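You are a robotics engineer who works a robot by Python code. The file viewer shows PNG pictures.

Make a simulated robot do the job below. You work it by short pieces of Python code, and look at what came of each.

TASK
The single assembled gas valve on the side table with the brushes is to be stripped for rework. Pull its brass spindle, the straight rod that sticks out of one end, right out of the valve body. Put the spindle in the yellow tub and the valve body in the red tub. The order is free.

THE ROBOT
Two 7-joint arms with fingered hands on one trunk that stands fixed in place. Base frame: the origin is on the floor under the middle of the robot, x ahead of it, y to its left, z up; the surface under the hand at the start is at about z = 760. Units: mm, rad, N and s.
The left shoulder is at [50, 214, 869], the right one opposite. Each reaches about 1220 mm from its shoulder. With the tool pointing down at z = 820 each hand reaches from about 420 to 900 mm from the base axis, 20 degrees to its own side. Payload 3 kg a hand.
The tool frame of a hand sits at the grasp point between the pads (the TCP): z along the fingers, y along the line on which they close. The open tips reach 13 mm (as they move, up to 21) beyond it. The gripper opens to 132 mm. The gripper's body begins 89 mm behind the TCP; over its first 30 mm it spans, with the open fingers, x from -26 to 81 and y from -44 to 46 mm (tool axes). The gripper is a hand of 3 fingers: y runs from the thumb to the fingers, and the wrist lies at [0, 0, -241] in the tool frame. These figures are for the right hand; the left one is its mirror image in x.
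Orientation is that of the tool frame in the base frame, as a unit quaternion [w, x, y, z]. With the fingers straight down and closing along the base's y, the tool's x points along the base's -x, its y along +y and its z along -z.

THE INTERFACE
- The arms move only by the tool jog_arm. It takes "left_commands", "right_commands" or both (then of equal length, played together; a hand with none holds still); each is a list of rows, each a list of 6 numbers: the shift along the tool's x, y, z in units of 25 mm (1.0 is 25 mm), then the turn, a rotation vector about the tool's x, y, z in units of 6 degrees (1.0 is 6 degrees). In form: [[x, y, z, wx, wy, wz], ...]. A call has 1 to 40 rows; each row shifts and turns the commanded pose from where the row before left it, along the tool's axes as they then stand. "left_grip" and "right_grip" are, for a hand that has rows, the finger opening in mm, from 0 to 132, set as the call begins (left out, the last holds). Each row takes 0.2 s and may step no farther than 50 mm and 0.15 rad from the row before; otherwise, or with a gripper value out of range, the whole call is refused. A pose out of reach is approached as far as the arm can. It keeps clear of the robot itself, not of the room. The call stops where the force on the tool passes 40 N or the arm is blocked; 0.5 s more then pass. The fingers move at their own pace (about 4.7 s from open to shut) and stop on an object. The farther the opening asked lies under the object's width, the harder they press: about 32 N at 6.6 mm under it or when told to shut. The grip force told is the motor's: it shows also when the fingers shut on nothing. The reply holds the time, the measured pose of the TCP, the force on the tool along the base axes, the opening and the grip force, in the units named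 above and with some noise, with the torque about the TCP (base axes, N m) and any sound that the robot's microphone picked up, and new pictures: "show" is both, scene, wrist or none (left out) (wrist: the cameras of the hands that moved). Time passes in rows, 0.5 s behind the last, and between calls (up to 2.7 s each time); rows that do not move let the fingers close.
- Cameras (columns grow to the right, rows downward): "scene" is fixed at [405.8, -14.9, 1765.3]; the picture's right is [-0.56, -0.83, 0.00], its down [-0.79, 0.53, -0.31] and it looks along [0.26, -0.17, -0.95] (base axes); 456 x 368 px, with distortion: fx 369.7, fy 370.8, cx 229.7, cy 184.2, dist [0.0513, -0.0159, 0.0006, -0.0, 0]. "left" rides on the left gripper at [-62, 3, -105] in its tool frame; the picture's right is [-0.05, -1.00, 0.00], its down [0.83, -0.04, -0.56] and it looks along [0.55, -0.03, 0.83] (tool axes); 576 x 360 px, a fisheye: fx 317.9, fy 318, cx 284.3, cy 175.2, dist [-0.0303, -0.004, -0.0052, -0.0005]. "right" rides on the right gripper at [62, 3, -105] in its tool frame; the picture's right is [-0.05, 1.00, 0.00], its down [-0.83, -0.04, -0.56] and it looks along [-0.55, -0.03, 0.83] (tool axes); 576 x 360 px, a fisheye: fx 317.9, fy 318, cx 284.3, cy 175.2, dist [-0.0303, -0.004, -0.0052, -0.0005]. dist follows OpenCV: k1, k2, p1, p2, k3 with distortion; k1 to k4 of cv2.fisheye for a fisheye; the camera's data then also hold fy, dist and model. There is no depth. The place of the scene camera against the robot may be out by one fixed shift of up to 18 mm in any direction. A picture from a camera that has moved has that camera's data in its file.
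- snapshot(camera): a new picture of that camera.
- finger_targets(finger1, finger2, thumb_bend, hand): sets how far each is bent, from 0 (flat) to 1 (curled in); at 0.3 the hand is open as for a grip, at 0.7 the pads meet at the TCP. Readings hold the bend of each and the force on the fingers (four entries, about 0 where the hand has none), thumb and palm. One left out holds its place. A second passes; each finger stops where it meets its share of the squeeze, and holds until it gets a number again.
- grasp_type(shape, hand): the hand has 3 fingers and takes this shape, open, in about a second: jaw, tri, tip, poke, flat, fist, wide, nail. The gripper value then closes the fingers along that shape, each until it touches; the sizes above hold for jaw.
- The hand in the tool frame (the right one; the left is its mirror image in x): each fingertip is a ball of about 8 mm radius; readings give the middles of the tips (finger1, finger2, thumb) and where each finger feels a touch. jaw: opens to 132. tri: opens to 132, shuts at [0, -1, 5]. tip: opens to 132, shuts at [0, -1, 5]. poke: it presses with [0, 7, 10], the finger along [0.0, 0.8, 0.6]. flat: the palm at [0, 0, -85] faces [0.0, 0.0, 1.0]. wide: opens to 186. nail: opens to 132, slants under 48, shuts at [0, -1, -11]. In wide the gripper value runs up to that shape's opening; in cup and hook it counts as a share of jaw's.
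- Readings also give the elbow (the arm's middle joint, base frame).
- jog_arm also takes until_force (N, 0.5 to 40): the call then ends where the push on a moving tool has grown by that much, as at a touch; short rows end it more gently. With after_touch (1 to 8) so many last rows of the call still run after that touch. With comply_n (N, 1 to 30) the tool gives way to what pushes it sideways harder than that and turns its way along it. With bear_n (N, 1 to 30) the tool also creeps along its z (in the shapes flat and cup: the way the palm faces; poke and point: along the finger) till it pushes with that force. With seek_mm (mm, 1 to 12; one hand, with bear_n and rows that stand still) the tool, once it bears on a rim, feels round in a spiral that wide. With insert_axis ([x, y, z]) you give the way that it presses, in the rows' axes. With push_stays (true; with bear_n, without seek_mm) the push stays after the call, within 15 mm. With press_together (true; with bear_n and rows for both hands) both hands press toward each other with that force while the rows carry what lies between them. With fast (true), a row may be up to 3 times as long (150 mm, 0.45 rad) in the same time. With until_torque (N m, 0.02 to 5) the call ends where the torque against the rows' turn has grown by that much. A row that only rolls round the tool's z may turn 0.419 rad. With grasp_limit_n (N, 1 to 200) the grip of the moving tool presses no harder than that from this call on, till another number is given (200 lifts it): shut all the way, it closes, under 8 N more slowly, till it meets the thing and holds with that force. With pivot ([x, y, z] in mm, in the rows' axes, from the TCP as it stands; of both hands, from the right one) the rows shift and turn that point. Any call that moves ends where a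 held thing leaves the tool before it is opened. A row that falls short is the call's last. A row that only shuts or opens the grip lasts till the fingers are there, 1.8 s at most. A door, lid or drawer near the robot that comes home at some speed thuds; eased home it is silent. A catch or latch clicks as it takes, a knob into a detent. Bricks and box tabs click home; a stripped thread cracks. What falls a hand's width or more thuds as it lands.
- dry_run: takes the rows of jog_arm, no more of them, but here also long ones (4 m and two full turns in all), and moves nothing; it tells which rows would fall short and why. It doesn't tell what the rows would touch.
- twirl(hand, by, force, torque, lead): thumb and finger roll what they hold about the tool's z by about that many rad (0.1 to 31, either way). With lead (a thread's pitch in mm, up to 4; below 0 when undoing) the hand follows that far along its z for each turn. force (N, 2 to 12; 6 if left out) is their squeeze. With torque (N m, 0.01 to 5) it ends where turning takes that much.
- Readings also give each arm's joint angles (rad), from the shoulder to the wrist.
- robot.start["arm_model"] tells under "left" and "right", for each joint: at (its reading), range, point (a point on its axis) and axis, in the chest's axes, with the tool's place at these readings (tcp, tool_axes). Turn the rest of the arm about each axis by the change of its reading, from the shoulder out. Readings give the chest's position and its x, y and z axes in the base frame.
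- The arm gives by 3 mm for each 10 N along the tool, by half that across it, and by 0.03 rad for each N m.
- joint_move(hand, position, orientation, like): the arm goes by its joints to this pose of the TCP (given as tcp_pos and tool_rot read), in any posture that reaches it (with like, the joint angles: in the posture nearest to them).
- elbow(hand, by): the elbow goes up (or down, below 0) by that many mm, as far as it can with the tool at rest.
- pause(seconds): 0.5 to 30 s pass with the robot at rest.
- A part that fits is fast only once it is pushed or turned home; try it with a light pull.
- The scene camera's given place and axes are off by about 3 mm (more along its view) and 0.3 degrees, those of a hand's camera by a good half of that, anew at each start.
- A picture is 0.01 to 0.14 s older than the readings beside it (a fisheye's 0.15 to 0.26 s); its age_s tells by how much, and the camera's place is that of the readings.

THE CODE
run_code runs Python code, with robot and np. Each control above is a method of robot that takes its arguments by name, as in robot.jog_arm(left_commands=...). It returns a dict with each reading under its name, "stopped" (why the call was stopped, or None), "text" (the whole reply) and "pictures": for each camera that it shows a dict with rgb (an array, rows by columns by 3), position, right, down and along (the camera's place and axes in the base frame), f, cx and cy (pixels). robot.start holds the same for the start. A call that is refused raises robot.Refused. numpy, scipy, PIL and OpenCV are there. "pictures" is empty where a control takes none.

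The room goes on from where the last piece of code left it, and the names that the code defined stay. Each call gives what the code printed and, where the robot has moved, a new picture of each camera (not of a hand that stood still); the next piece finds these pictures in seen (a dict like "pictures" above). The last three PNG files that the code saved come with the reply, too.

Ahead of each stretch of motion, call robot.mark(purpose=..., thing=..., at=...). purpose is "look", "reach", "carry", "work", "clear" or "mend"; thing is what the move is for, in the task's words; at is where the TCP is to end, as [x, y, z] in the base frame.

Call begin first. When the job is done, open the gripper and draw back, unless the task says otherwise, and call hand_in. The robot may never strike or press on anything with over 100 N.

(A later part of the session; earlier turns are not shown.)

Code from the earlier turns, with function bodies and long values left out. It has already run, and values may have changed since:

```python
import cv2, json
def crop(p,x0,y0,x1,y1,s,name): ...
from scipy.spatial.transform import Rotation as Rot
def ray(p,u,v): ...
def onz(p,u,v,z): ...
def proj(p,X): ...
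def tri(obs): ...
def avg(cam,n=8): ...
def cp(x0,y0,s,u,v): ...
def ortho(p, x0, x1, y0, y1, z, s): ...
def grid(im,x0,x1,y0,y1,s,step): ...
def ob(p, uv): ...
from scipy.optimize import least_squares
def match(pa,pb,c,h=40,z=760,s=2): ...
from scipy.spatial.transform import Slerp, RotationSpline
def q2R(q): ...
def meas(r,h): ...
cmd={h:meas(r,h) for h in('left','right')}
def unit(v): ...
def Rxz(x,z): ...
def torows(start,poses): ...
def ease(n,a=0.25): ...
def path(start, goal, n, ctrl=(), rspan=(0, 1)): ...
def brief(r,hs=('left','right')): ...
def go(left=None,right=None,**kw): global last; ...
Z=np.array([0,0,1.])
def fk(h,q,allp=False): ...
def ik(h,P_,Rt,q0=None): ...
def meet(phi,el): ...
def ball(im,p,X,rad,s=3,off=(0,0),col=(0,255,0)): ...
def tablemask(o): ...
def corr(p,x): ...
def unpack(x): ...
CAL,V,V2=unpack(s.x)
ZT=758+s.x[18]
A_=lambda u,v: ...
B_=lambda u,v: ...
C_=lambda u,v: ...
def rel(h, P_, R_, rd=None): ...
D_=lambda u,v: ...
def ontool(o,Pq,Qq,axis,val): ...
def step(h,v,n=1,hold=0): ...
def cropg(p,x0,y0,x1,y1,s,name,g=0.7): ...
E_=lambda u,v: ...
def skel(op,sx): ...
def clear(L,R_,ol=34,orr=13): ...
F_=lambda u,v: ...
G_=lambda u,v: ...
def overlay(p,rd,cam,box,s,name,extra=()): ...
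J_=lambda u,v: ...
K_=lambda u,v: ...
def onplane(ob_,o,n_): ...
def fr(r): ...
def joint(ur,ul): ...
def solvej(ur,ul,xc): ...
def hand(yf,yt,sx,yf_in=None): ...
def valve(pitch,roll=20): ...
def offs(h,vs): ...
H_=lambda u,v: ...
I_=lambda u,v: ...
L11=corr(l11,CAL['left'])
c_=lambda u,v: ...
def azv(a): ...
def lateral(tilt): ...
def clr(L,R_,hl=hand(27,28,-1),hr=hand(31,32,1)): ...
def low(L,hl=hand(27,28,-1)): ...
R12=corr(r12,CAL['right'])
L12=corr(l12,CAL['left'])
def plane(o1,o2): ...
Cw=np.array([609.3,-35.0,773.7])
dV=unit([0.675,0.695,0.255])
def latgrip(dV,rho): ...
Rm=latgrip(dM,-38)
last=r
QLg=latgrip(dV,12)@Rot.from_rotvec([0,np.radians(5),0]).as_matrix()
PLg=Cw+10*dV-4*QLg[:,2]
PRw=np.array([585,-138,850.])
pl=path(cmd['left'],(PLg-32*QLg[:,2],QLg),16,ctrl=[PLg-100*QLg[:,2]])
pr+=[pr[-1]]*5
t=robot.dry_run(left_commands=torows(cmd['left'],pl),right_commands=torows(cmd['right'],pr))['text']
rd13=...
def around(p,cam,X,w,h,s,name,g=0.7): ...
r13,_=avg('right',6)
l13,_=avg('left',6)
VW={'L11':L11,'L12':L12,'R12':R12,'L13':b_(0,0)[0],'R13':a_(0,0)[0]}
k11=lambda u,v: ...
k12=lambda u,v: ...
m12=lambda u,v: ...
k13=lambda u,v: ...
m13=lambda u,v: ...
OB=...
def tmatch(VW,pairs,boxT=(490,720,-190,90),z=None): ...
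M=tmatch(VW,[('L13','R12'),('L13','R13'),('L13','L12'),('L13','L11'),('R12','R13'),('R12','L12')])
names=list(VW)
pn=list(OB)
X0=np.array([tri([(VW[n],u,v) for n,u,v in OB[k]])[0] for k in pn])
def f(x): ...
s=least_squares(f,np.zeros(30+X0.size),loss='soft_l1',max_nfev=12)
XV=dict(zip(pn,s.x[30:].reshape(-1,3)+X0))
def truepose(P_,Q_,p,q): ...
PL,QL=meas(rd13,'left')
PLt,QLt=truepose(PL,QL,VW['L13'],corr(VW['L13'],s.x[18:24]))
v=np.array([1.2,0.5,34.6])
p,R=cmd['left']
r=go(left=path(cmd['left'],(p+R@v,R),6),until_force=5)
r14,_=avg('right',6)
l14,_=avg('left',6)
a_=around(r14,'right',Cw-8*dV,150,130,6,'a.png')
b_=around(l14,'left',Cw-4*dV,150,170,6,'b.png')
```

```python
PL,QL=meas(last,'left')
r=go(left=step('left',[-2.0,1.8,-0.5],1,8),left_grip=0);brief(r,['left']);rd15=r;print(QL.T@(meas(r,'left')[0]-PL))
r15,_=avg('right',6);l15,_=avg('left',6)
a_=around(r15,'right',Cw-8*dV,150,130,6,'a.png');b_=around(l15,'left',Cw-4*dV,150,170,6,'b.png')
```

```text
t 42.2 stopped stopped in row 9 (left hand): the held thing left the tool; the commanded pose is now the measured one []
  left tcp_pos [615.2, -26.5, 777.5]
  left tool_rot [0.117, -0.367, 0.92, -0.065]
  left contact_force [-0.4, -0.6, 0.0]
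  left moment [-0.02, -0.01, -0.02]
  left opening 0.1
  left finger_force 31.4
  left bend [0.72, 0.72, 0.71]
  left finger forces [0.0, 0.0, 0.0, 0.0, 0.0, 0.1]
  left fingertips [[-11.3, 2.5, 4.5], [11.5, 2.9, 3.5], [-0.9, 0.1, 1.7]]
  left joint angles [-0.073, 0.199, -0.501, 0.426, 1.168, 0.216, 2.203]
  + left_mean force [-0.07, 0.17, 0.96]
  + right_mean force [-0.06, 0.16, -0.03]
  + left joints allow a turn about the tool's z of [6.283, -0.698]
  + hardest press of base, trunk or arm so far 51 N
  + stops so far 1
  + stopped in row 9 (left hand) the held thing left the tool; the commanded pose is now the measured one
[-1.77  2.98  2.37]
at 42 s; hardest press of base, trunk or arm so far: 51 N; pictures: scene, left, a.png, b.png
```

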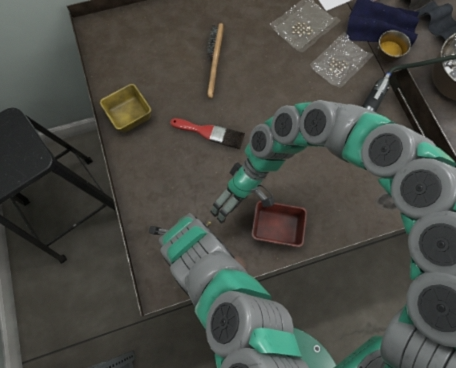

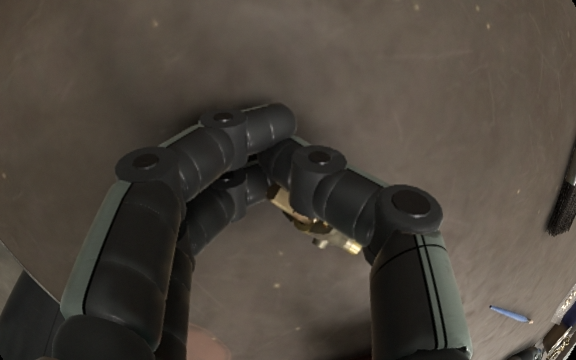

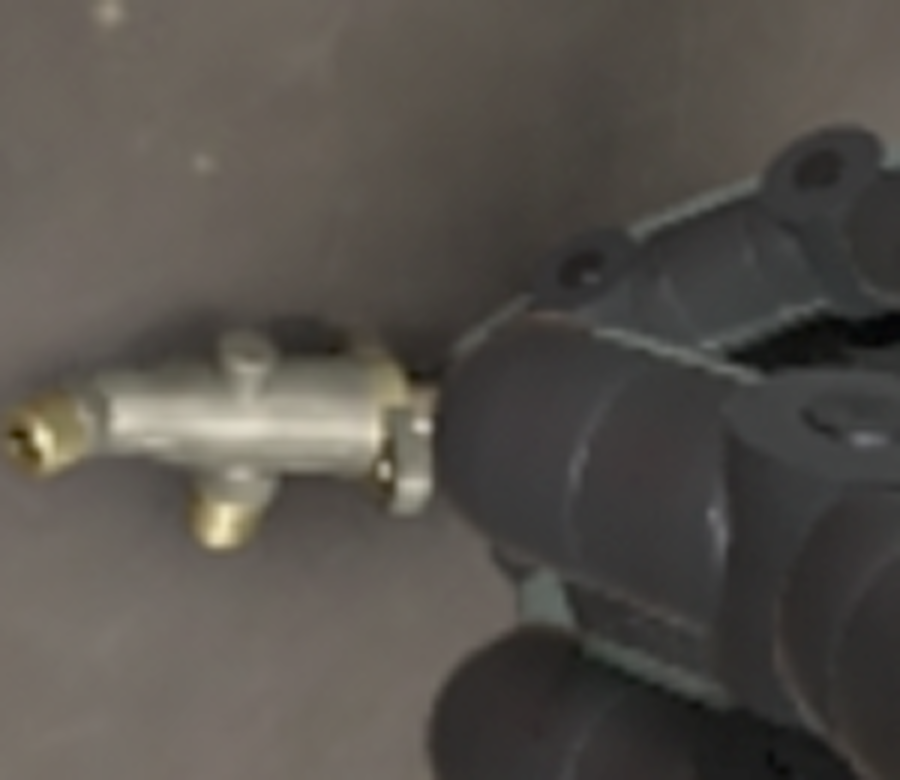

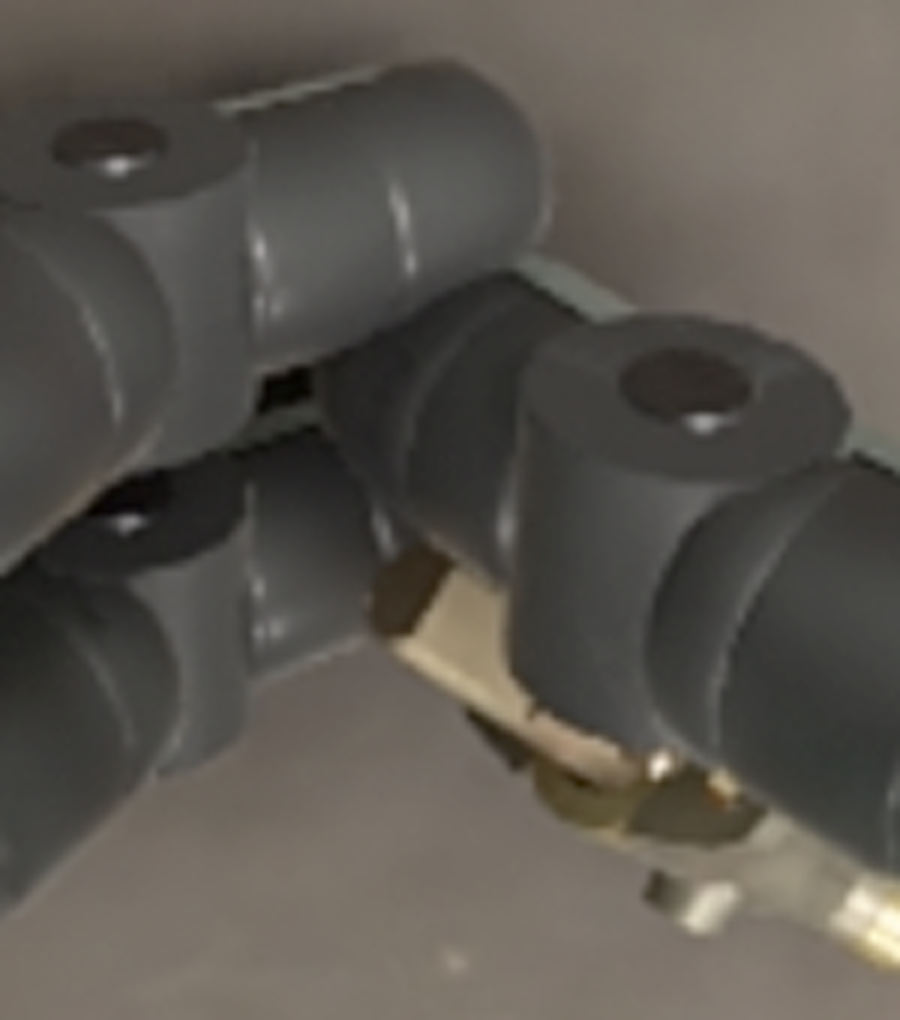

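```python
r=robot.pause(seconds=0.5);last=r;rd15=r;print(r['left_fingertips'],r['left_finger forces'],r['left_mean force'],r['left_tcp_pos'])
r15,_=avg('right',6);l15,_=avg('left',6)
PL,QL=meas(last,'left')
a_=around(r15,'right',[605,-55,770],150,110,7,'a.png');b_=around(l15,'left',[605,-52,770],150,130,7,'b.png')
```

```text
[[-11.2, 0.9, 4.2], [12.0, 2.3, 3.2], [0.5, 1.5, 1.2]] [0.0, 0.0, 0.0, 0.0, 0.0, 0.0] [0.03, -0.04, 0.02] [615.2, -26.4, 777.5]
at 43 s; hardest press of base, trunk or arm so far: 51 N; pictures: scene, a.png, b.png
```

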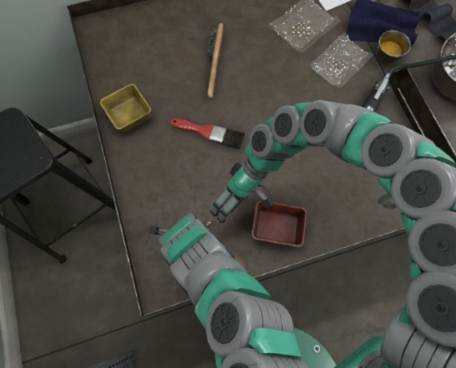

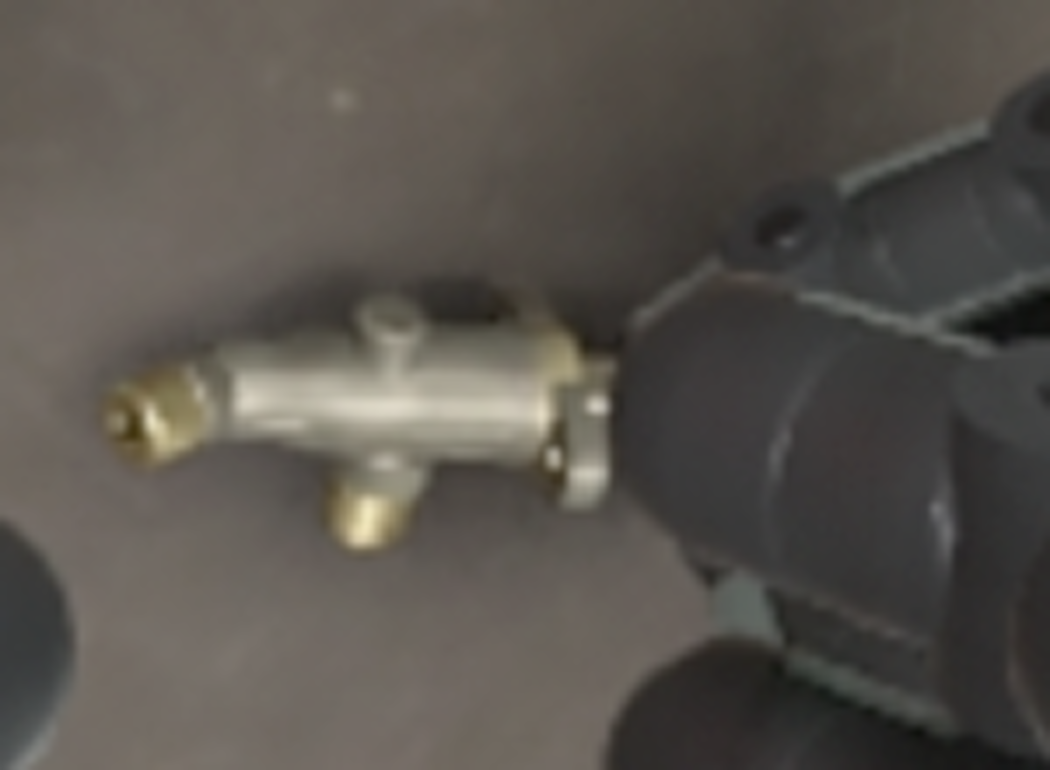

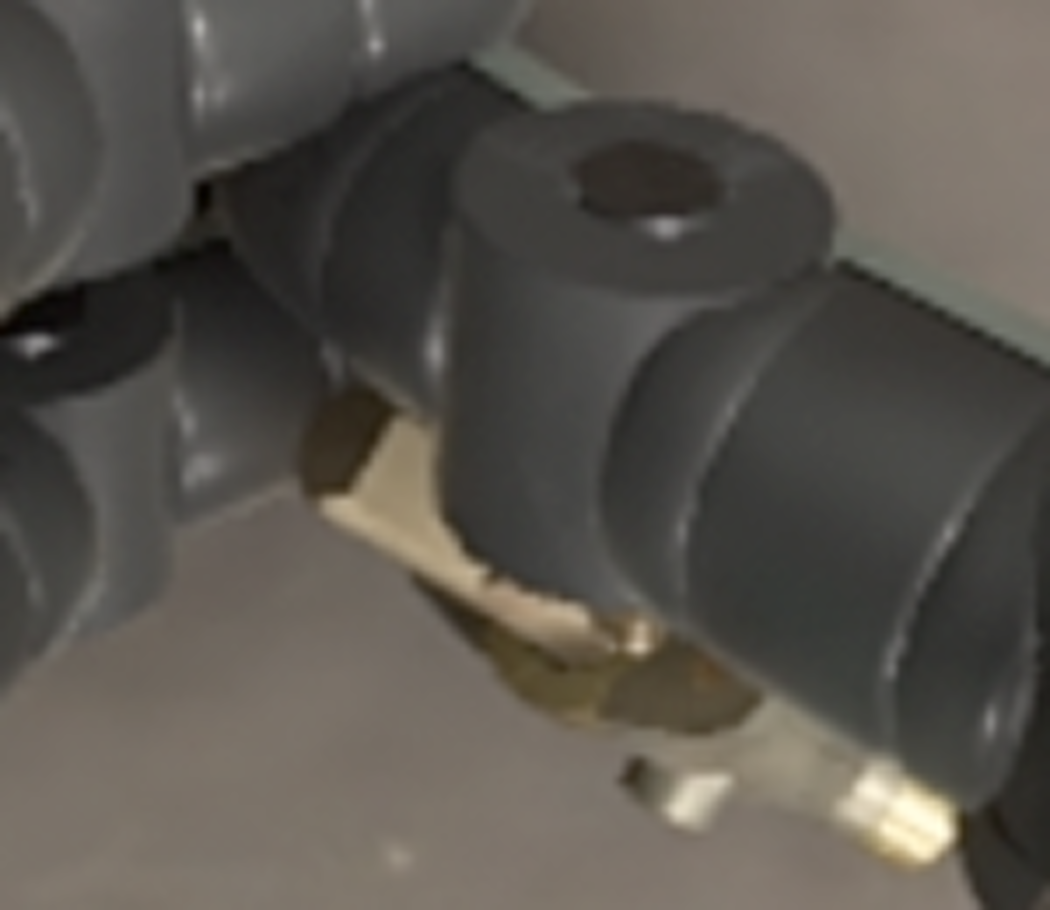

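```python
W={}
for n,o in dict(speck=[a_(343,98),b_(397,856)],stub=[a_(390,316),b_(684,808)],pin=[a_(598,404),b_(640,636)],ear=[a_(603,468),b_(706,680)],noz=[a_(125,424),b_(925,838)],collar=[a_(580,350),b_(565,700)]).items():
    X,e=tri(o);W[n]=X;print(n,X,e,QL.T@(X-PL))
o,n_=plane(a_(230,392),a_(570,396))
X=onplane(b_(345,440),o,n_);print('tip',X,QL.T@(X-PL))
for z in(776,779,782): print(z,onz(*b_(345,440),z),QL.T@(onz(*b_(345,440),z)-PL))
print('port end',onz(*a_(362,528),763),'bend',onz(*a_(225,395),764),'collar',onz(*a_(575,397),773))
```

```text
speck [574.2  -74.84 759.92] [0.8, 0.8] [65.25 -4.26  7.79]
stub [594.05 -78.13 773.91] [0.2, 0.2] [ 51.23 -22.63  -0.36]
pin [603.19 -57.84 783.2 ] [0.8, 0.8] [ 29.22 -15.93  -7.6 ]
ear [606.34 -60.52 788.18] [0.9, 0.9] [ 28.02 -20.98 -11.48]
noz [ 602.66 -103.25  767.3 ] [0.9, 0.9] [ 63.65 -45.1    9.13]
collar [597.26 -59.16 781.23] [0.1, 0.1] [ 34.63 -12.56  -7.21]
tip [603.36 -32.33 788.4 ] [ 10.6    1.3  -13.43]
776 [600.26 -38.59 776.  ] [19.18  1.37 -2.07]
779 [601.01 -37.08 779.  ] [17.1   1.36 -4.82]
782 [601.76 -35.56 782.  ] [15.03  1.34 -7.57]
port end [621.06 -70.11 763.  ] bend [603.42 -89.85 764.  ] collar [605.57 -50.82 773.  ]
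at 43 s; hardest press of base, trunk or arm so far: 51 N; pictures: none, as the robot has not moved
```

```python
Cw=np.array([601.5,-57,774.]);dV=unit([-0.01,0.955,0.295])
QLg=latgrip(dV,-13)@Rot.from_rotvec([0,0,np.radians(5)]).as_matrix();print(QLg,QLg.T@dV)
PLg=Cw+7*dV+8*QLg[:,2]
cmd['left']=meas(last,'left');p0,Q0=cmd['left']
pre=PLg-45*QLg[:,2]
pl=path(cmd['left'],(pre,QLg),16,ctrl=[p0+np.array([0,45,3]),p0+np.array([0,35,55])],rspan=(0.2,1))
PRw=np.array([588,-185,875.])
pr=path(cmd['right'],(PRw,Rm),8);pr+=[pr[-1]]*8
HLc=hand(2,-1,-1)
sp=np.array([Cw+s_*dV for s_ in range(0,26,4)]+[np.array([606,-60,786.])])
print([round((np.linalg.norm((a[0]+HLc[0]@a[1].T)[:,None]-sp[None],axis=2)-HLc[1][:,None]-3.7).min()) for a in [cmd['left']]+pl],[round(low(a,HLc)) for a in pl])
print([round(clr(a,b,HLc,hand(23,24,1))) for a,b in zip(pl,pr)],clr(pl[-1],pr[-1],hand(74,75,-1),hand(74,75,1)),clr((PLg,QLg),pr[-1]))
print(np.linalg.norm(np.array(torows(cmd['left'],pl))[:,3:],axis=1).max()*np.radians(6))
print(robot.dry_run(left_commands=torows(cmd['left'],pl+[(PLg,QLg)]),right_commands=torows(cmd['right'],pr+[pr[-1]]))['text'])
qL=np.array(last['left_joint angles']);print(ik('left',PLg,QLg,qL))
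print('right open tips',[pr[-1][0]+Rm@np.array(k) for k in([0,-75,4],[0,-70,-45])])
```

```text
[[-0.07 -0.97 -0.23]
 [-0.96  0.01  0.29]
 [-0.28  0.24 -0.93]] [-1.    0.09 -0.  ]
[-3, -2, 0, 4, 9, 14, 18, 19, 18, 17, 17, 17, 12, 9, 9, 9, 9] [763, 764, 765, 768, 774, 782, 791, 797, 800, 802, 802, 801, 799, 797, 796, 796]
[43, 52, 65, 80, 92, 99, 99, 93, 82, 70, 58, 48, 41, 37, 35, 34] 5.376454639194002 23.080745885716887
0.09747889168232904
left hand would fall short: row 10, 11, 12, 13, 14, 15, 17 (row 10: joint 7 at its end (1 is at the shoulder); short by 9.0 mm and 0.105 rad; another posture of the arm reaches the last pose)
left fingertips at the last pose, as now bent (base frame): [[597.0, -36.0, 769.0], [595.0, -59.0, 762.0], [597.0, -48.0, 768.0]]
right fingertips at the last pose, as now bent (base frame): [[574.0, -168.0, 884.0], [598.0, -163.0, 884.0], [592.0, -203.0, 856.0]]
(array([ 0.11,  0.21, -0.56,  0.34,  1.01,  0.36,  3.  ]), np.float64(149.36949715222678))
right open tips [array([ 597.84, -240.78,  825.67]), array([ 602.39, -266.61,  867.36])]
at 43 s; hardest press of base, trunk or arm so far: 51 N; pictures: scene
```

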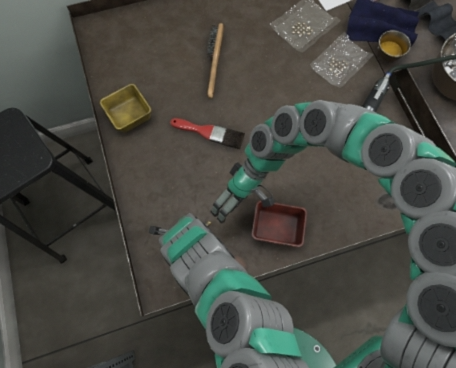

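```python
RZ=lambda a:Rot.from_rotvec([0,0,np.radians(a)]).as_matrix()
QLg=latgrip(dV,-8)@RZ(175);print(QLg,QLg.T@dV)
PLg=Cw+7*dV+8*QLg[:,2];pre=PLg-45*QLg[:,2]
def path2(start,goal,n,ctrl,lead):
    ps=path(start,goal,n,ctrl=ctrl)
    e=np.r_[np.zeros(lead),ease(n-lead,0.12)];sl=Slerp([0,1],Rot.from_matrix([start[1],goal[1]]))
    return [(p[0],sl(min(1,u)).as_matrix()) for p,u in zip(ps,e)]
first=[(p0+np.array(v,float),Q0) for v in((0,5,0),(0,14,2),(0,24,8),(0,30,18))]
rest=path2(first[-1],(pre,QLg),19,[p0+np.array([0,36,60])],0)
e=ease(19,0.12);B=lambda u:(1-u)**2*first[-1][0]+2*u*(1-u)*(p0+np.array([0,36,62]))+u*u*pre
pl=first+[(B(1-(1-(i+1)/19)**1.6),rest[i][1]) for i in range(19)]
PRw=np.array([600,-175,895.])
pr=path(cmd['right'],(PRw,Rm),10);pr+=[pr[-1]]*13
print([round((np.linalg.norm((a[0]+HLc[0]@a[1].T)[:,None]-sp[None],axis=2)-HLc[1][:,None]-3.7).min()) for a in [cmd['left']]+pl],[round(low(a,HLc)) for a in pl])
print([round(clr(a,b,HLc,hand(23,24,1))) for a,b in zip(pl,pr)],clr(pl[-1],pr[-1],hand(74,75,-1),hand(74,75,1)),clr(pl[-1],pr[-1],hand(74,75,-1),hand(23,24,1)),clr((PLg,QLg),pr[-1]))
print(np.linalg.norm(np.array(torows(cmd['left'],pl))[:,3:],axis=1).max()*np.radians(6))
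print(robot.dry_run(left_commands=torows(cmd['left'],pl+[(PLg,QLg)]),right_commands=torows(cmd['right'],pr+[pr[-1]]))['text'])
```

```text
[[-0.1   0.99 -0.14]
 [ 0.95  0.13  0.29]
 [ 0.31 -0.11 -0.95]] [ 1.    0.09 -0.  ]
[-3, 1, 7, 14, 21, 24, 27, 29, 31, 32, 33, 32, 31, 29, 27, 25, 24, 20, 16, 13, 10, 9, 9, 9] [763, 765, 771, 781, 788, 794, 799, 802, 805, 808, 809, 810, 810, 809, 808, 806, 804, 802, 801, 799, 797, 796, 796]
[46, 57, 72, 83, 89, 93, 96, 98, 97, 94, 88, 82, 76, 69, 61, 54, 47, 39, 27, 17, 6, -1, -2] -15.564967059276377 -2.3974699752169393 -7.261174623987145
0.1361932647520974
every row is in reach
left fingertips at the last pose, as now bent (base frame): [[601.0, -59.0, 761.0], [599.0, -36.0, 768.0], [600.0, -48.0, 768.0]]
right fingertips at the last pose, as now bent (base frame): [[586.0, -157.0, 904.0], [610.0, -153.0, 904.0], [605.0, -192.0, 876.0]]
at 43 s; hardest press of base, trunk or arm so far: 51 N; pictures: scene
```

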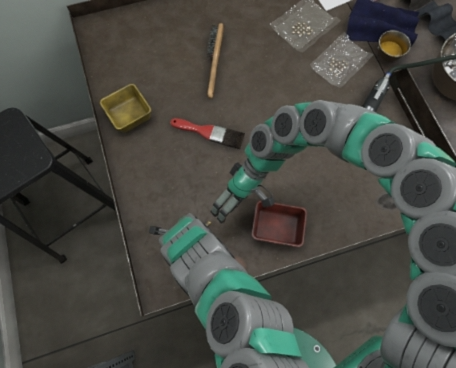

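```python
PRw=np.array([615,-245,905.])
pr=path(cmd['right'],(PRw,Rm),12);pr+=[pr[-1]]*11
print(min(round(clr(a,b,HLc,hand(23,24,1))) for a,b in zip(pl,pr)),clr(pl[-1],pr[-1],hand(74,75,-1),hand(74,75,1)),clr((PLg,QLg),pr[-1],hand(30,30,-1),hand(74,75,1)))
t=robot.dry_run(left_commands=torows(cmd['left'],pl),right_commands=torows(cmd['right'],pr))['text'];print(t)
if 'every row is in reach' in t:
    robot.mark(purpose='mend',thing='brass spindle',at=[float(a) for a in PLg])
    r=go(pl,pr);brief(r);print(r['left_elbow'],r['right_elbow'])
    if not r['stopped']:
        r=robot.grasp_type(shape='nail',hand='left');last=r;print(r['t'],r['left_fingertips'],r['left_opening'])
    rd16=r
r16,_=avg('right',6);l16,_=avg('left',6)
a_=around(r16,'right',Cw-10*dV,100,90,10,'a.png');b_=around(l16,'left',Cw-10*dV,150,170,6,'b.png')
```

```text
33 20.077030089341314 18.575020929426884
every row is in reach
left fingertips at the last pose, as now bent (base frame): [[607.0, -72.0, 804.0], [606.0, -49.0, 811.0], [606.0, -61.0, 810.0]]
right fingertips at the last pose, as now bent (base frame): [[601.0, -227.0, 915.0], [625.0, -223.0, 915.0], [620.0, -262.0, 887.0]]
t 48.3 stopped None []
  left tcp_pos [605.4, -59.7, 811.6]
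  left tool_rot [-0.151, 0.655, 0.738, 0.064]
  left contact_force [0.2, -0.1, -1.0]
  left moment [0.0, 0.02, -0.02]
  left opening 0.1
  left finger_force 3.1
  left bend [0.73, 0.73, 0.74]
  left finger forces [0.0, 0.0, 0.0, 0.0, 0.0, 0.0]
  left fingertips [[-12.2, 1.7, 4.1], [12.0, 2.3, 3.2], [0.2, 0.1, -0.4]]
  left joint angles [0.176, 0.363, -0.496, 0.106, 0.269, 0.579, 0.82]
  right tcp_pos [617.9, -245.1, 904.3]
  right tool_rot [-0.031, -0.082, 0.942, 0.323]
  right contact_force [0.2, 0.8, 0.4]
  right moment [-0.02, 0.02, -0.02]
  right opening 29.7
  right finger_force 0.1
  right bend [0.61, 0.61, 0.61]
  right finger forces [0.0, 0.1, 0.0, 0.0, 0.0, 0.1]
  right fingertips [[12.0, 22.8, 4.2], [-11.7, 23.1, 5.0], [-0.2, -24.7, 4.5]]
  right joint angles [-0.264, 0.239, 0.499, 0.234, -0.14, 0.538, -2.107]
  + left joints allow a turn about the tool's z of [3.84, -2.269]
  + right joints allow a turn about the tool's z of [5.236, -0.873]
  + hardest press of base, trunk or arm so far 51 N
  + stops so far 1
[459.9, -1.9, 1181.2] [427.6, -389.4, 1249.5]
49.2 [[-12.6, 69.8, 8.7], [11.3, 69.7, 9.3], [0.5, -73.8, 3.8]] 132.2
at 49 s; hardest press of base, trunk or arm so far: 51 N; pictures: scene, right, left, a.png, b.png
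```

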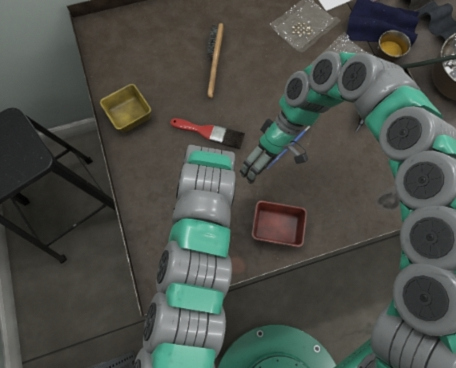

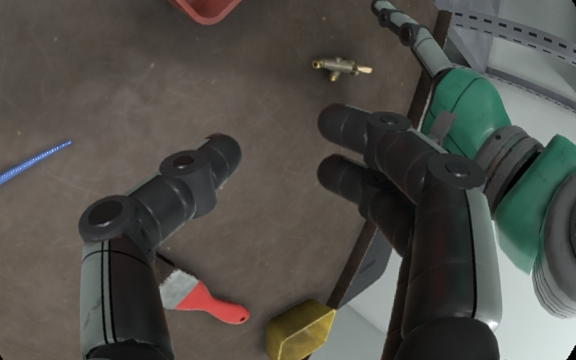

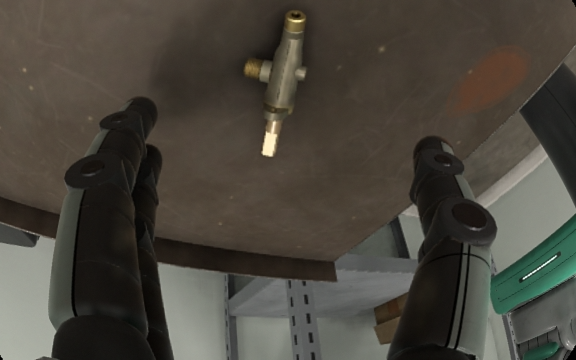

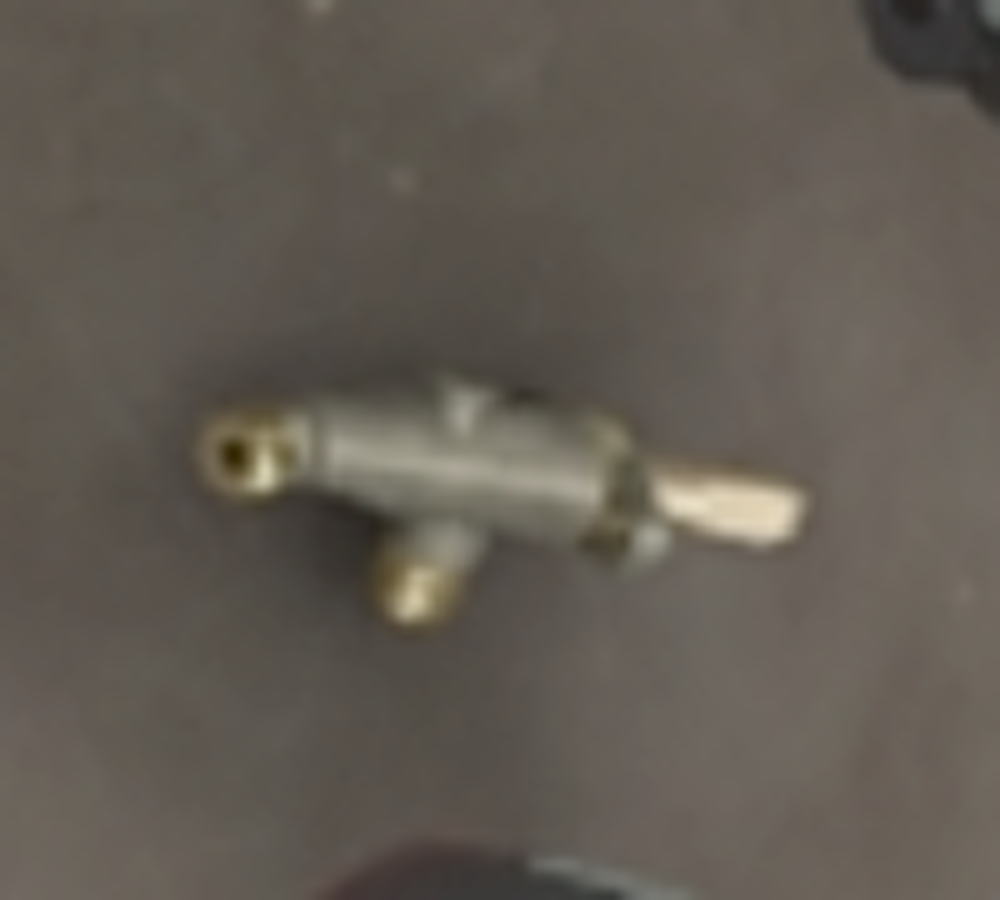

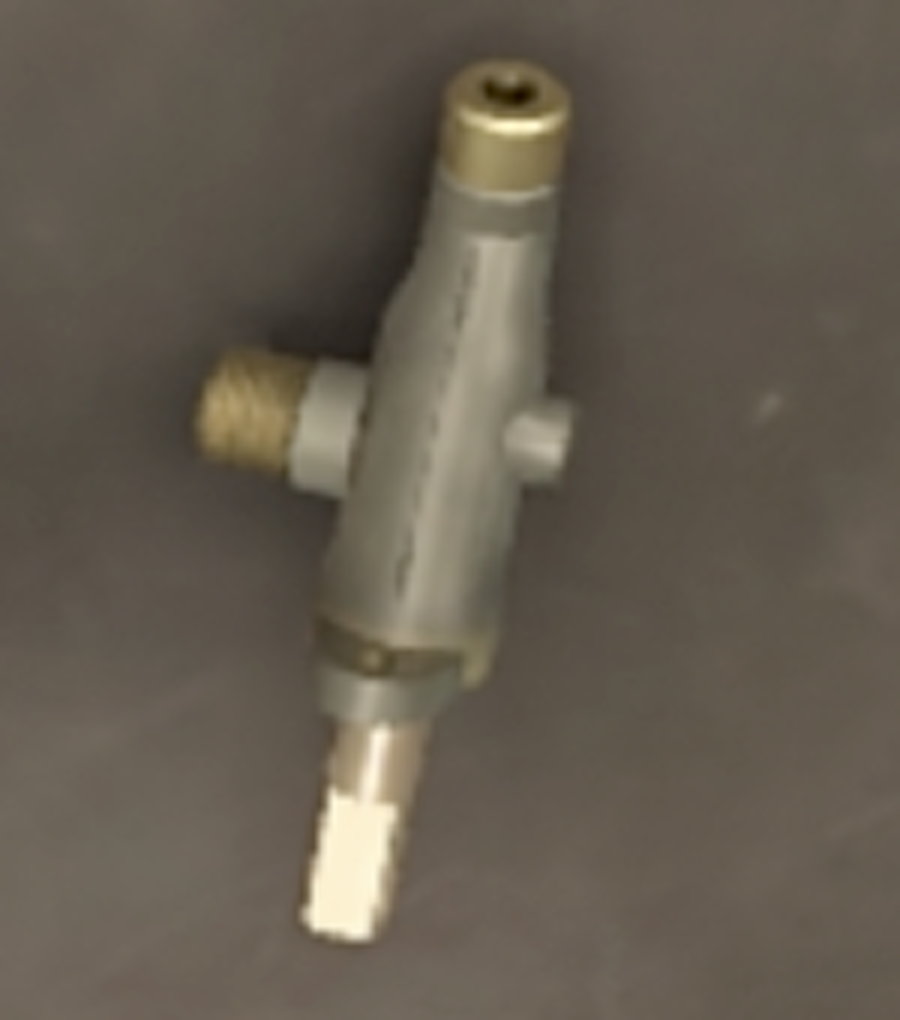

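```python
def bundle(VW,OB,pairs,extra=None):
    M=tmatch(VW,pairs);names=list(VW);pn=list(OB);nv=len(names)*6
    X0=np.array([tri([(VW[n],u,v) for n,u,v in OB[k]])[0] for k in pn])
    def f(x):
        V={n:corr(VW[n],x[6*i:6*i+6]) for i,n in enumerate(names)};X=x[nv:].reshape(-1,3)+X0;e=list(x[:nv]/np.tile([1.2]*3+[7]*3,len(names)))
        for k,Xk in zip(pn,X):
            for n,u,v in OB[k]: e+=list((proj(V[n],Xk)[0]-[u,v])/1.0)
            if k.startswith('speck'): e.append((Xk[2]-ZT)/0.3)
        for a,b,ua,ub in M[::2]: e+=list((onz(V[a],*ua,ZT)-onz(V[b],*ub,ZT))[:2]/0.4)
        return np.array(e)
    s=least_squares(f,np.zeros(nv+X0.size),loss='soft_l1',max_nfev=12);print('rms',np.sqrt(np.mean(s.fun**2)))
    return dict(zip(pn,s.x[nv:].reshape(-1,3)+X0)),{n:corr(VW[n],s.x[6*i:6*i+6]) for i,n in enumerate(names)}
a16,b16=a_,b_
a15=around(r15,'right',[605,-55,770],150,110,7,'/tmp/x.jpg');b15=around(l15,'left',[605,-52,770],150,130,7,'/tmp/x.jpg')
VW={'R15':a15(0,0)[0],'L15':b15(0,0)[0],'R16':a16(0,0)[0],'L16':b16(0,0)[0]}
m15=lambda u,v:('R15',*a15(u,v)[1:]);k15=lambda u,v:('L15',*b15(u,v)[1:]);m16=lambda u,v:('R16',*a16(u,v)[1:]);k16=lambda u,v:('L16',*b16(u,v)[1:])
OB=dict(flatend=[k15(368,455),m16(798,517),k16(338,938)],flatstep=[m16(705,503),k16(364,797)],stub=[m15(390,316),k15(684,808),m16(467,398),k16(568,443)],noz=[m15(124,424),m16(234,455),k16(510,90)],earback=[m15(550,465),m16(606,540),k16(373,658)],speck=[m15(343,98),k15(397,856),m16(403,180),k16(770,403)])
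XV,VV=bundle(VW,OB,[('L16','R16'),('L16','R15'),('L16','L15'),('R15','R16'),('L15','R15')])
PL,QL=meas(rd16,'left');PLt,QLt=truepose(PL,QL,VW['L16'],VV['L16']);print(PLt-PL)
for k in XV: print(k,XV[k],QLt.T@(XV[k]-PLt))
```

```text
L16 R16 12 [-1.69 -3.92] [0.52 0.39]
L16 R15 2 [-1.33 -1.83] [0.   0.17]
L16 L15 9 [-2.07 -2.63] [0.26 0.25]
R15 R16 5 [-1.93  0.13] [0.13 0.16]
L15 R15 14 [0.88 1.26] [0.76 0.36]
rms 0.5383178797238573
[-0.58 -0.21 -1.41]
flatend [604.75 -33.64 785.65] [17.44  6.05 30.61]
flatstep [605.34 -44.94 780.49] [ 5.1   5.61 32.11]
stub [595.18 -76.31 773.28] [-25.8   -7.95  31.2 ]
noz [ 603.74 -101.22  766.3 ] [-52.36  -2.21  29.33]
earback [607.91 -62.58 783.78] [-10.84   5.38  23.49]
speck [574.8  -73.53 758.72] [-25.61 -26.13  48.64]
at 49 s; hardest press of base, trunk or arm so far: 51 N; pictures: none, as the robot has not moved
```

```python
p,R=cmd['left'];v=np.array([0.6,3.8,24.])
robot.mark(purpose='reach',thing='brass spindle',at=[float(a) for a in PL+QL@np.array([0.6,3.8,41])])
ps=[cmd['left']]*8+path(cmd['left'],(p+R@v,R),10)
r=go(left=ps,left_grip=22);brief(r,['left']);rd17=r;print(QL.T@(meas(r,'left')[0]-PL))
r17,_=avg('right',8);l17,_=avg('left',6)
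a_=around(r17,'right',Cw+15*Z,130,130,8,'a.png');b_=around(l17,'left',Cw-5*dV,220,190,5,'b.png')
```

```text
t 55.5 stopped None []
  left tcp_pos [605.3, -53.1, 788.0]
  left tool_rot [-0.151, 0.654, 0.738, 0.064]
  left contact_force [-0.8, 0.1, 0.2]
  left moment [-0.01, 0.01, -0.02]
  left opening 21.3
  left finger_force 0.1
  left bend [0.69, 0.69, 0.53]
  left finger forces [0.1, 0.0, 0.0, 0.0, 0.0, 0.0]
  left fingertips [[-11.9, 19.1, -10.9], [11.6, 19.4, -11.5], [-0.1, -20.1, -11.2]]
  left joint angles [0.18, 0.367, -0.503, 0.122, 0.265, 0.557, 0.813]
  + left joints allow a turn about the tool's z of [3.84, -2.269]
  + hardest press of base, trunk or arm so far 51 N
  + stops so far 1
[-0.89  3.2  23.99]
at 55 s; hardest press of base, trunk or arm so far: 51 N; pictures: scene, left, a.png, b.png
```

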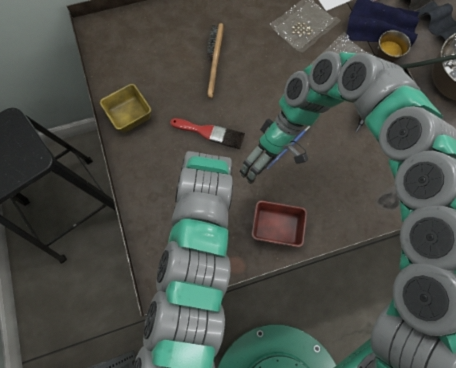

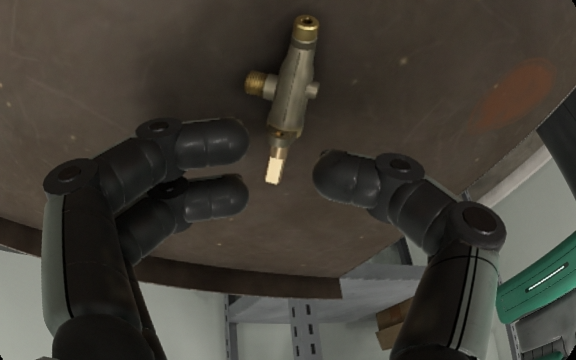

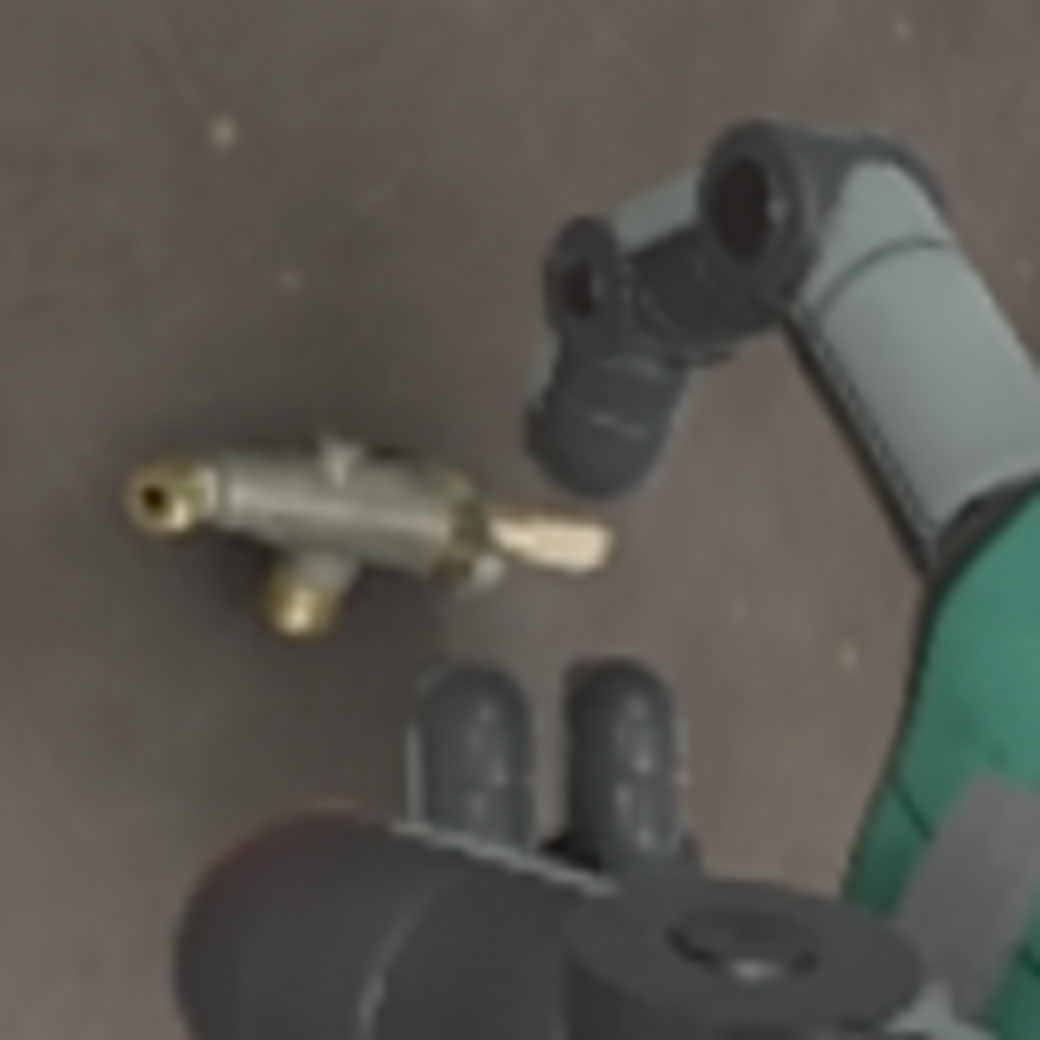

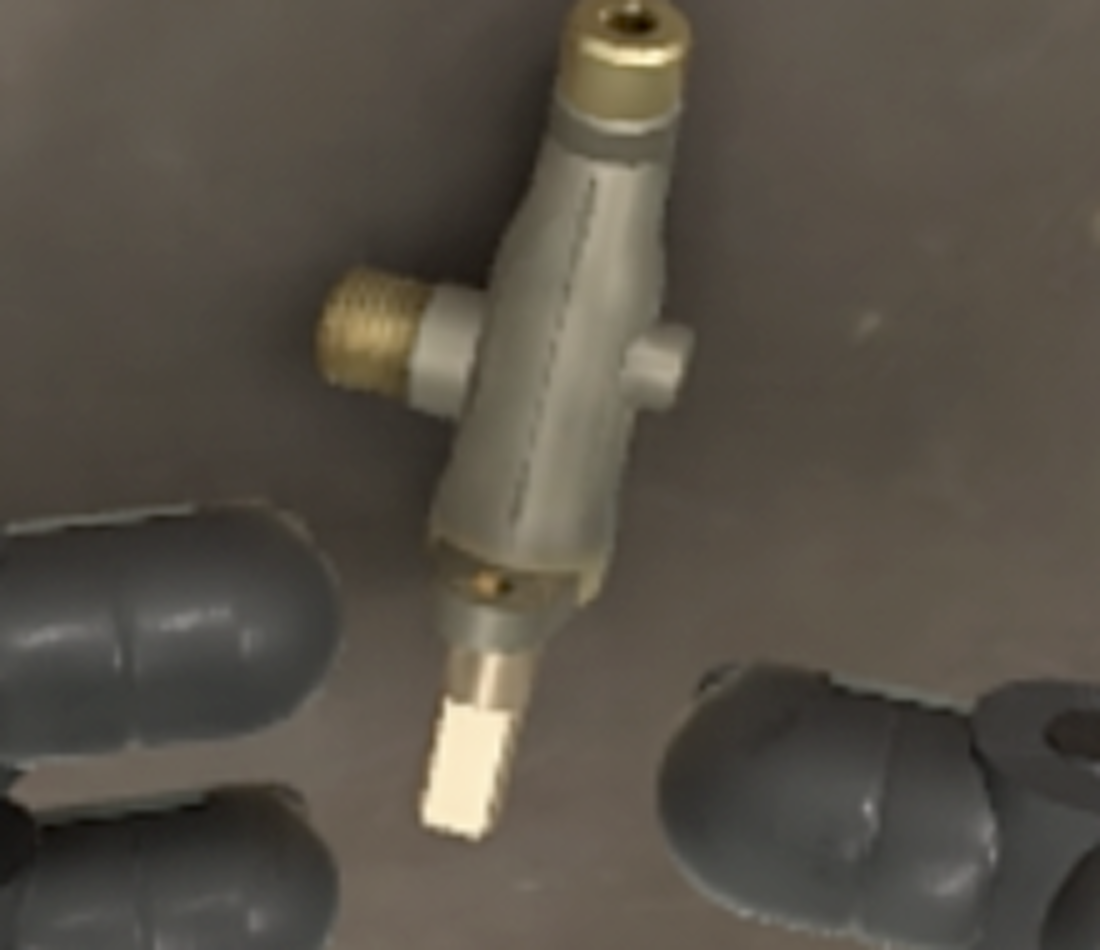

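```python
PL,QL=meas(rd17,'left')
VW={'R':a_(0,0)[0],'L':b_(0,0)[0]}
m=lambda u,v:('R',*a_(u,v)[1:]);k=lambda u,v:('L',*b_(u,v)[1:])
OB=dict(flatend=[m(606,549),k(453,832)],flatstep=[m(533,538),k(479,704)],stub=[m(340,452),k(685,368)],noz=[m(154,499),k(631,20)],earback=[m(453,566),k(491,583)],speck=[m(289,279),k(868,321)],
  f1=[m(474,722),k(216,630)],f2=[m(622,717),k(222,899)],th=[m(599,432),k(794,795)])
XV,VV=bundle(VW,OB,[('L','R')])
PLt,QLt=truepose(PL,QL,VW['L'],VV['L']);print(PLt-PL)
for n in XV: print(n,XV[n],QLt.T@(XV[n]-PLt))
Lq=VW['L'];print('dip',ontool((Lq,158,127),PL,QL,0,-20.5),'pip',ontool((Lq,68,173),PL,QL,0,-22),'th dip',ontool((Lq,400,163),PL,QL,0,-10),ontool((Lq,480,220),PL,QL,0,-11.5))
print('nail',ontool(b_(300,800),PL,QL,0,9),ontool(b_(703,680),PL,QL,0,-4))
```

```text
L R 1 [-1.33 -5.  ] [0. 0.]
rms 0.2468654204115484
[-0.13 -0.24 -0.39]
flatend [605.11 -30.36 783.74] [20.58  3.49 10.37]
flatstep [604.76 -43.53 780.21] [7.07 1.71 9.92]
stub [594.94 -76.78 775.41] [-24.92 -12.01   6.15]
noz [ 603.25 -100.09  766.81] [-50.45  -6.1    6.33]
earback [607.58 -62.53 785.03] [-9.72  1.39 -0.58]
speck [574.25 -72.72 758.77] [-24.12 -30.11  25.98]
f1 [627.33 -60.61 789.75] [-8.42 20.62 -7.25]
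f2 [625.64 -37.8  796.91] [15.54 21.33 -7.14]
th [586.92 -60.76 802.2 ] [ -0.75 -20.5  -13.4 ]
dip [-20.5   38.98 -20.7 ] pip [-22.    54.72 -49.87] th dip [-10.   -39.76 -17.95] [-11.5  -55.77 -48.94]
nail [ 9.   15.46 -2.54] [ -4.   -14.62  -3.48]
at 55 s; hardest press of base, trunk or arm so far: 51 N; pictures: none, as the robot has not moved
```

```python
p,R=cmd['left'];v=np.array([0.5,0.5,19.])
r=go(left=path(cmd['left'],(p+R@v,R),5),until_force=5);brief(r,['left']);rd18=r;print(QL.T@(meas(r,'left')[0]-PL))
r18,_=avg('right',8);l18,_=avg('left',6)
a_=around(r18,'right',Cw,130,130,7,'a.png');b_=around(l18,'left',Cw,200,190,5,'b.png')
```

```text
t 56.8 stopped None []
  left tcp_pos [602.9, -47.7, 771.5]
  left tool_rot [-0.151, 0.654, 0.738, 0.064]
  left contact_force [0.2, -1.1, -0.4]
  left moment [0.01, 0.02, 0.0]
  left opening 21.3
  left finger_force 0.0
  left bend [0.69, 0.69, 0.53]
  left finger forces [0.0, 0.0, 0.1, 0.0, 0.0, 0.1]
  left fingertips [[-11.9, 19.1, -10.9], [11.6, 19.4, -11.5], [-0.1, -20.1, -11.2]]
  left joint angles [0.185, 0.365, -0.51, 0.136, 0.272, 0.536, 0.806]
  + left joints allow a turn about the tool's z of [3.84, -2.269]
  + hardest press of base, trunk or arm so far 51 N
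  + stops so far 1
[ 0.29  0.07 17.52]
at 57 s; hardest press of base, trunk or arm so far: 51 N; pictures: scene, left, a.png, b.png
```

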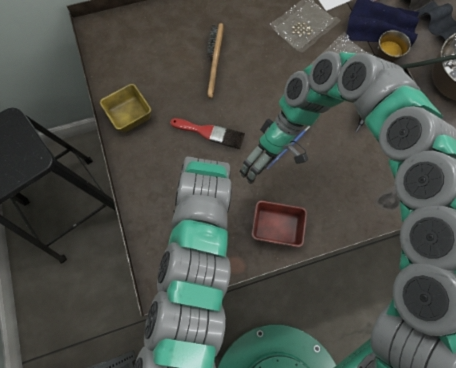

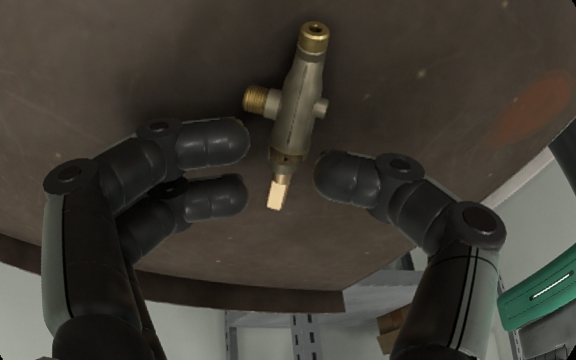

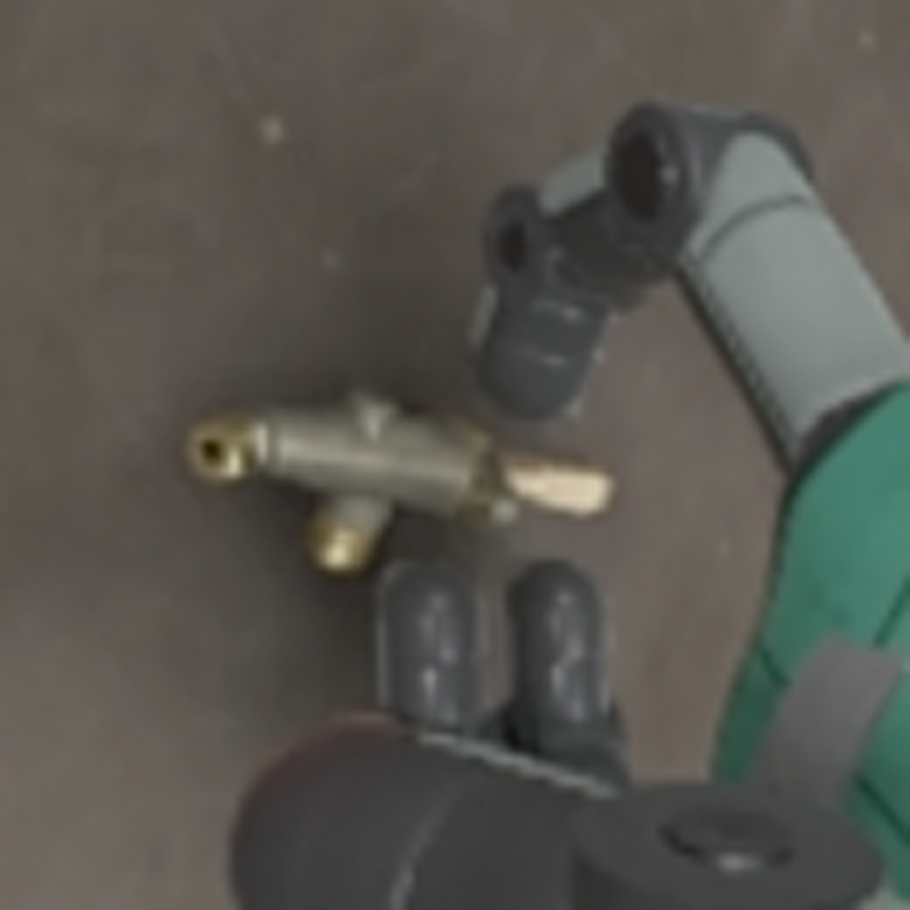

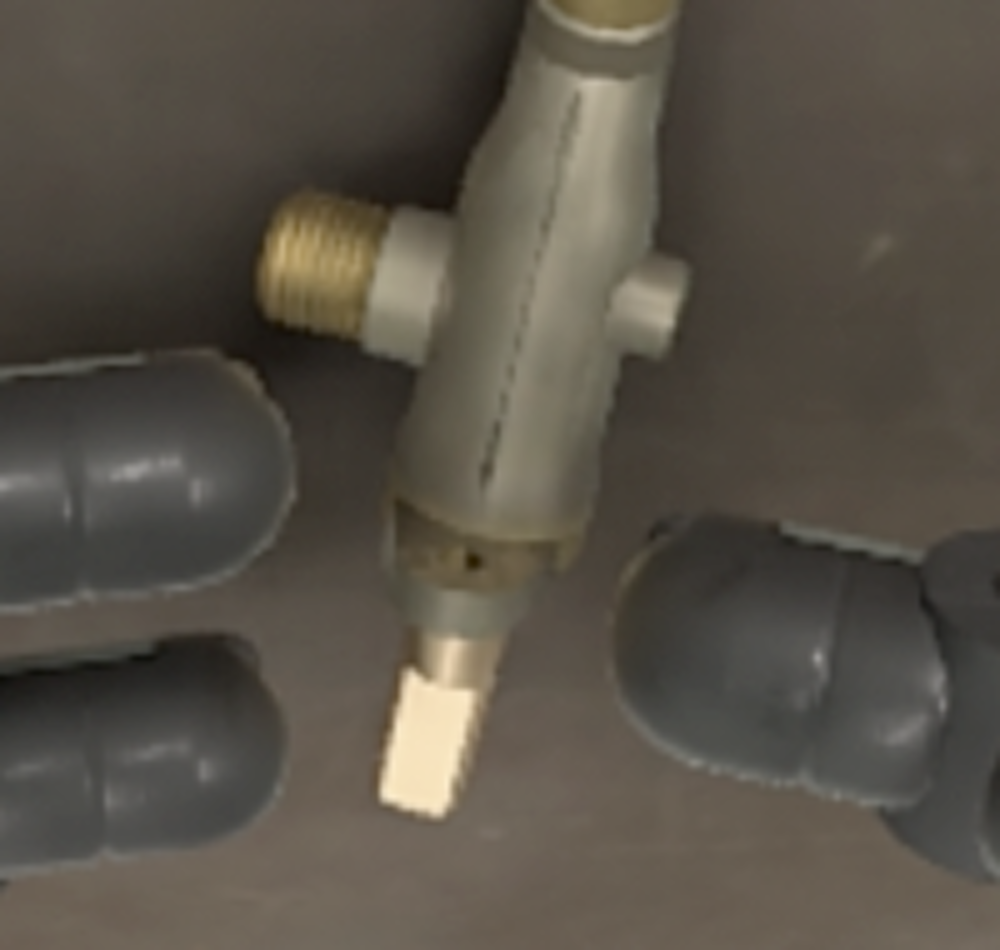

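```python
PL,QL=meas(last,'left')
r=go(left=step('left',[2.2,0.3,1.0],2,1),left_grip=16);fr(r);rd19=r;print(QL.T@(meas(r,'left')[0]-PL))
r19,_=avg('right',8);l19,_=avg('left',6)
a_=around(r19,'right',Cw,130,130,7,'a.png');b_=around(l19,'left',Cw,200,190,5,'b.png')
```

```text
t 57.9 None bend [0.71, 0.71, 0.55] F [0.0, 0.0, 0.1, 0.1, 0.0, 0.0] motor 0.0 open 15.0
  tips [[-12.2, 14.7, -11.3], [11.8, 16.4, -10.9], [0.5, -17.3, -11.8]] touch None
  on left [-0.37  0.56 -0.08] on right [-0.24 -0.01 -0.6 ] R in L [-149.73  -26.41 -188.14] RF [0.1, 0.0, 0.1, 0.1, 0.0, 0.0]
  ! hardest press of base, trunk or arm so far: 51 N
  ! stops so far: 1
[2.21 0.81 2.74]
at 58 s; hardest press of base, trunk or arm so far: 51 N; pictures: scene, left, a.png, b.png
```

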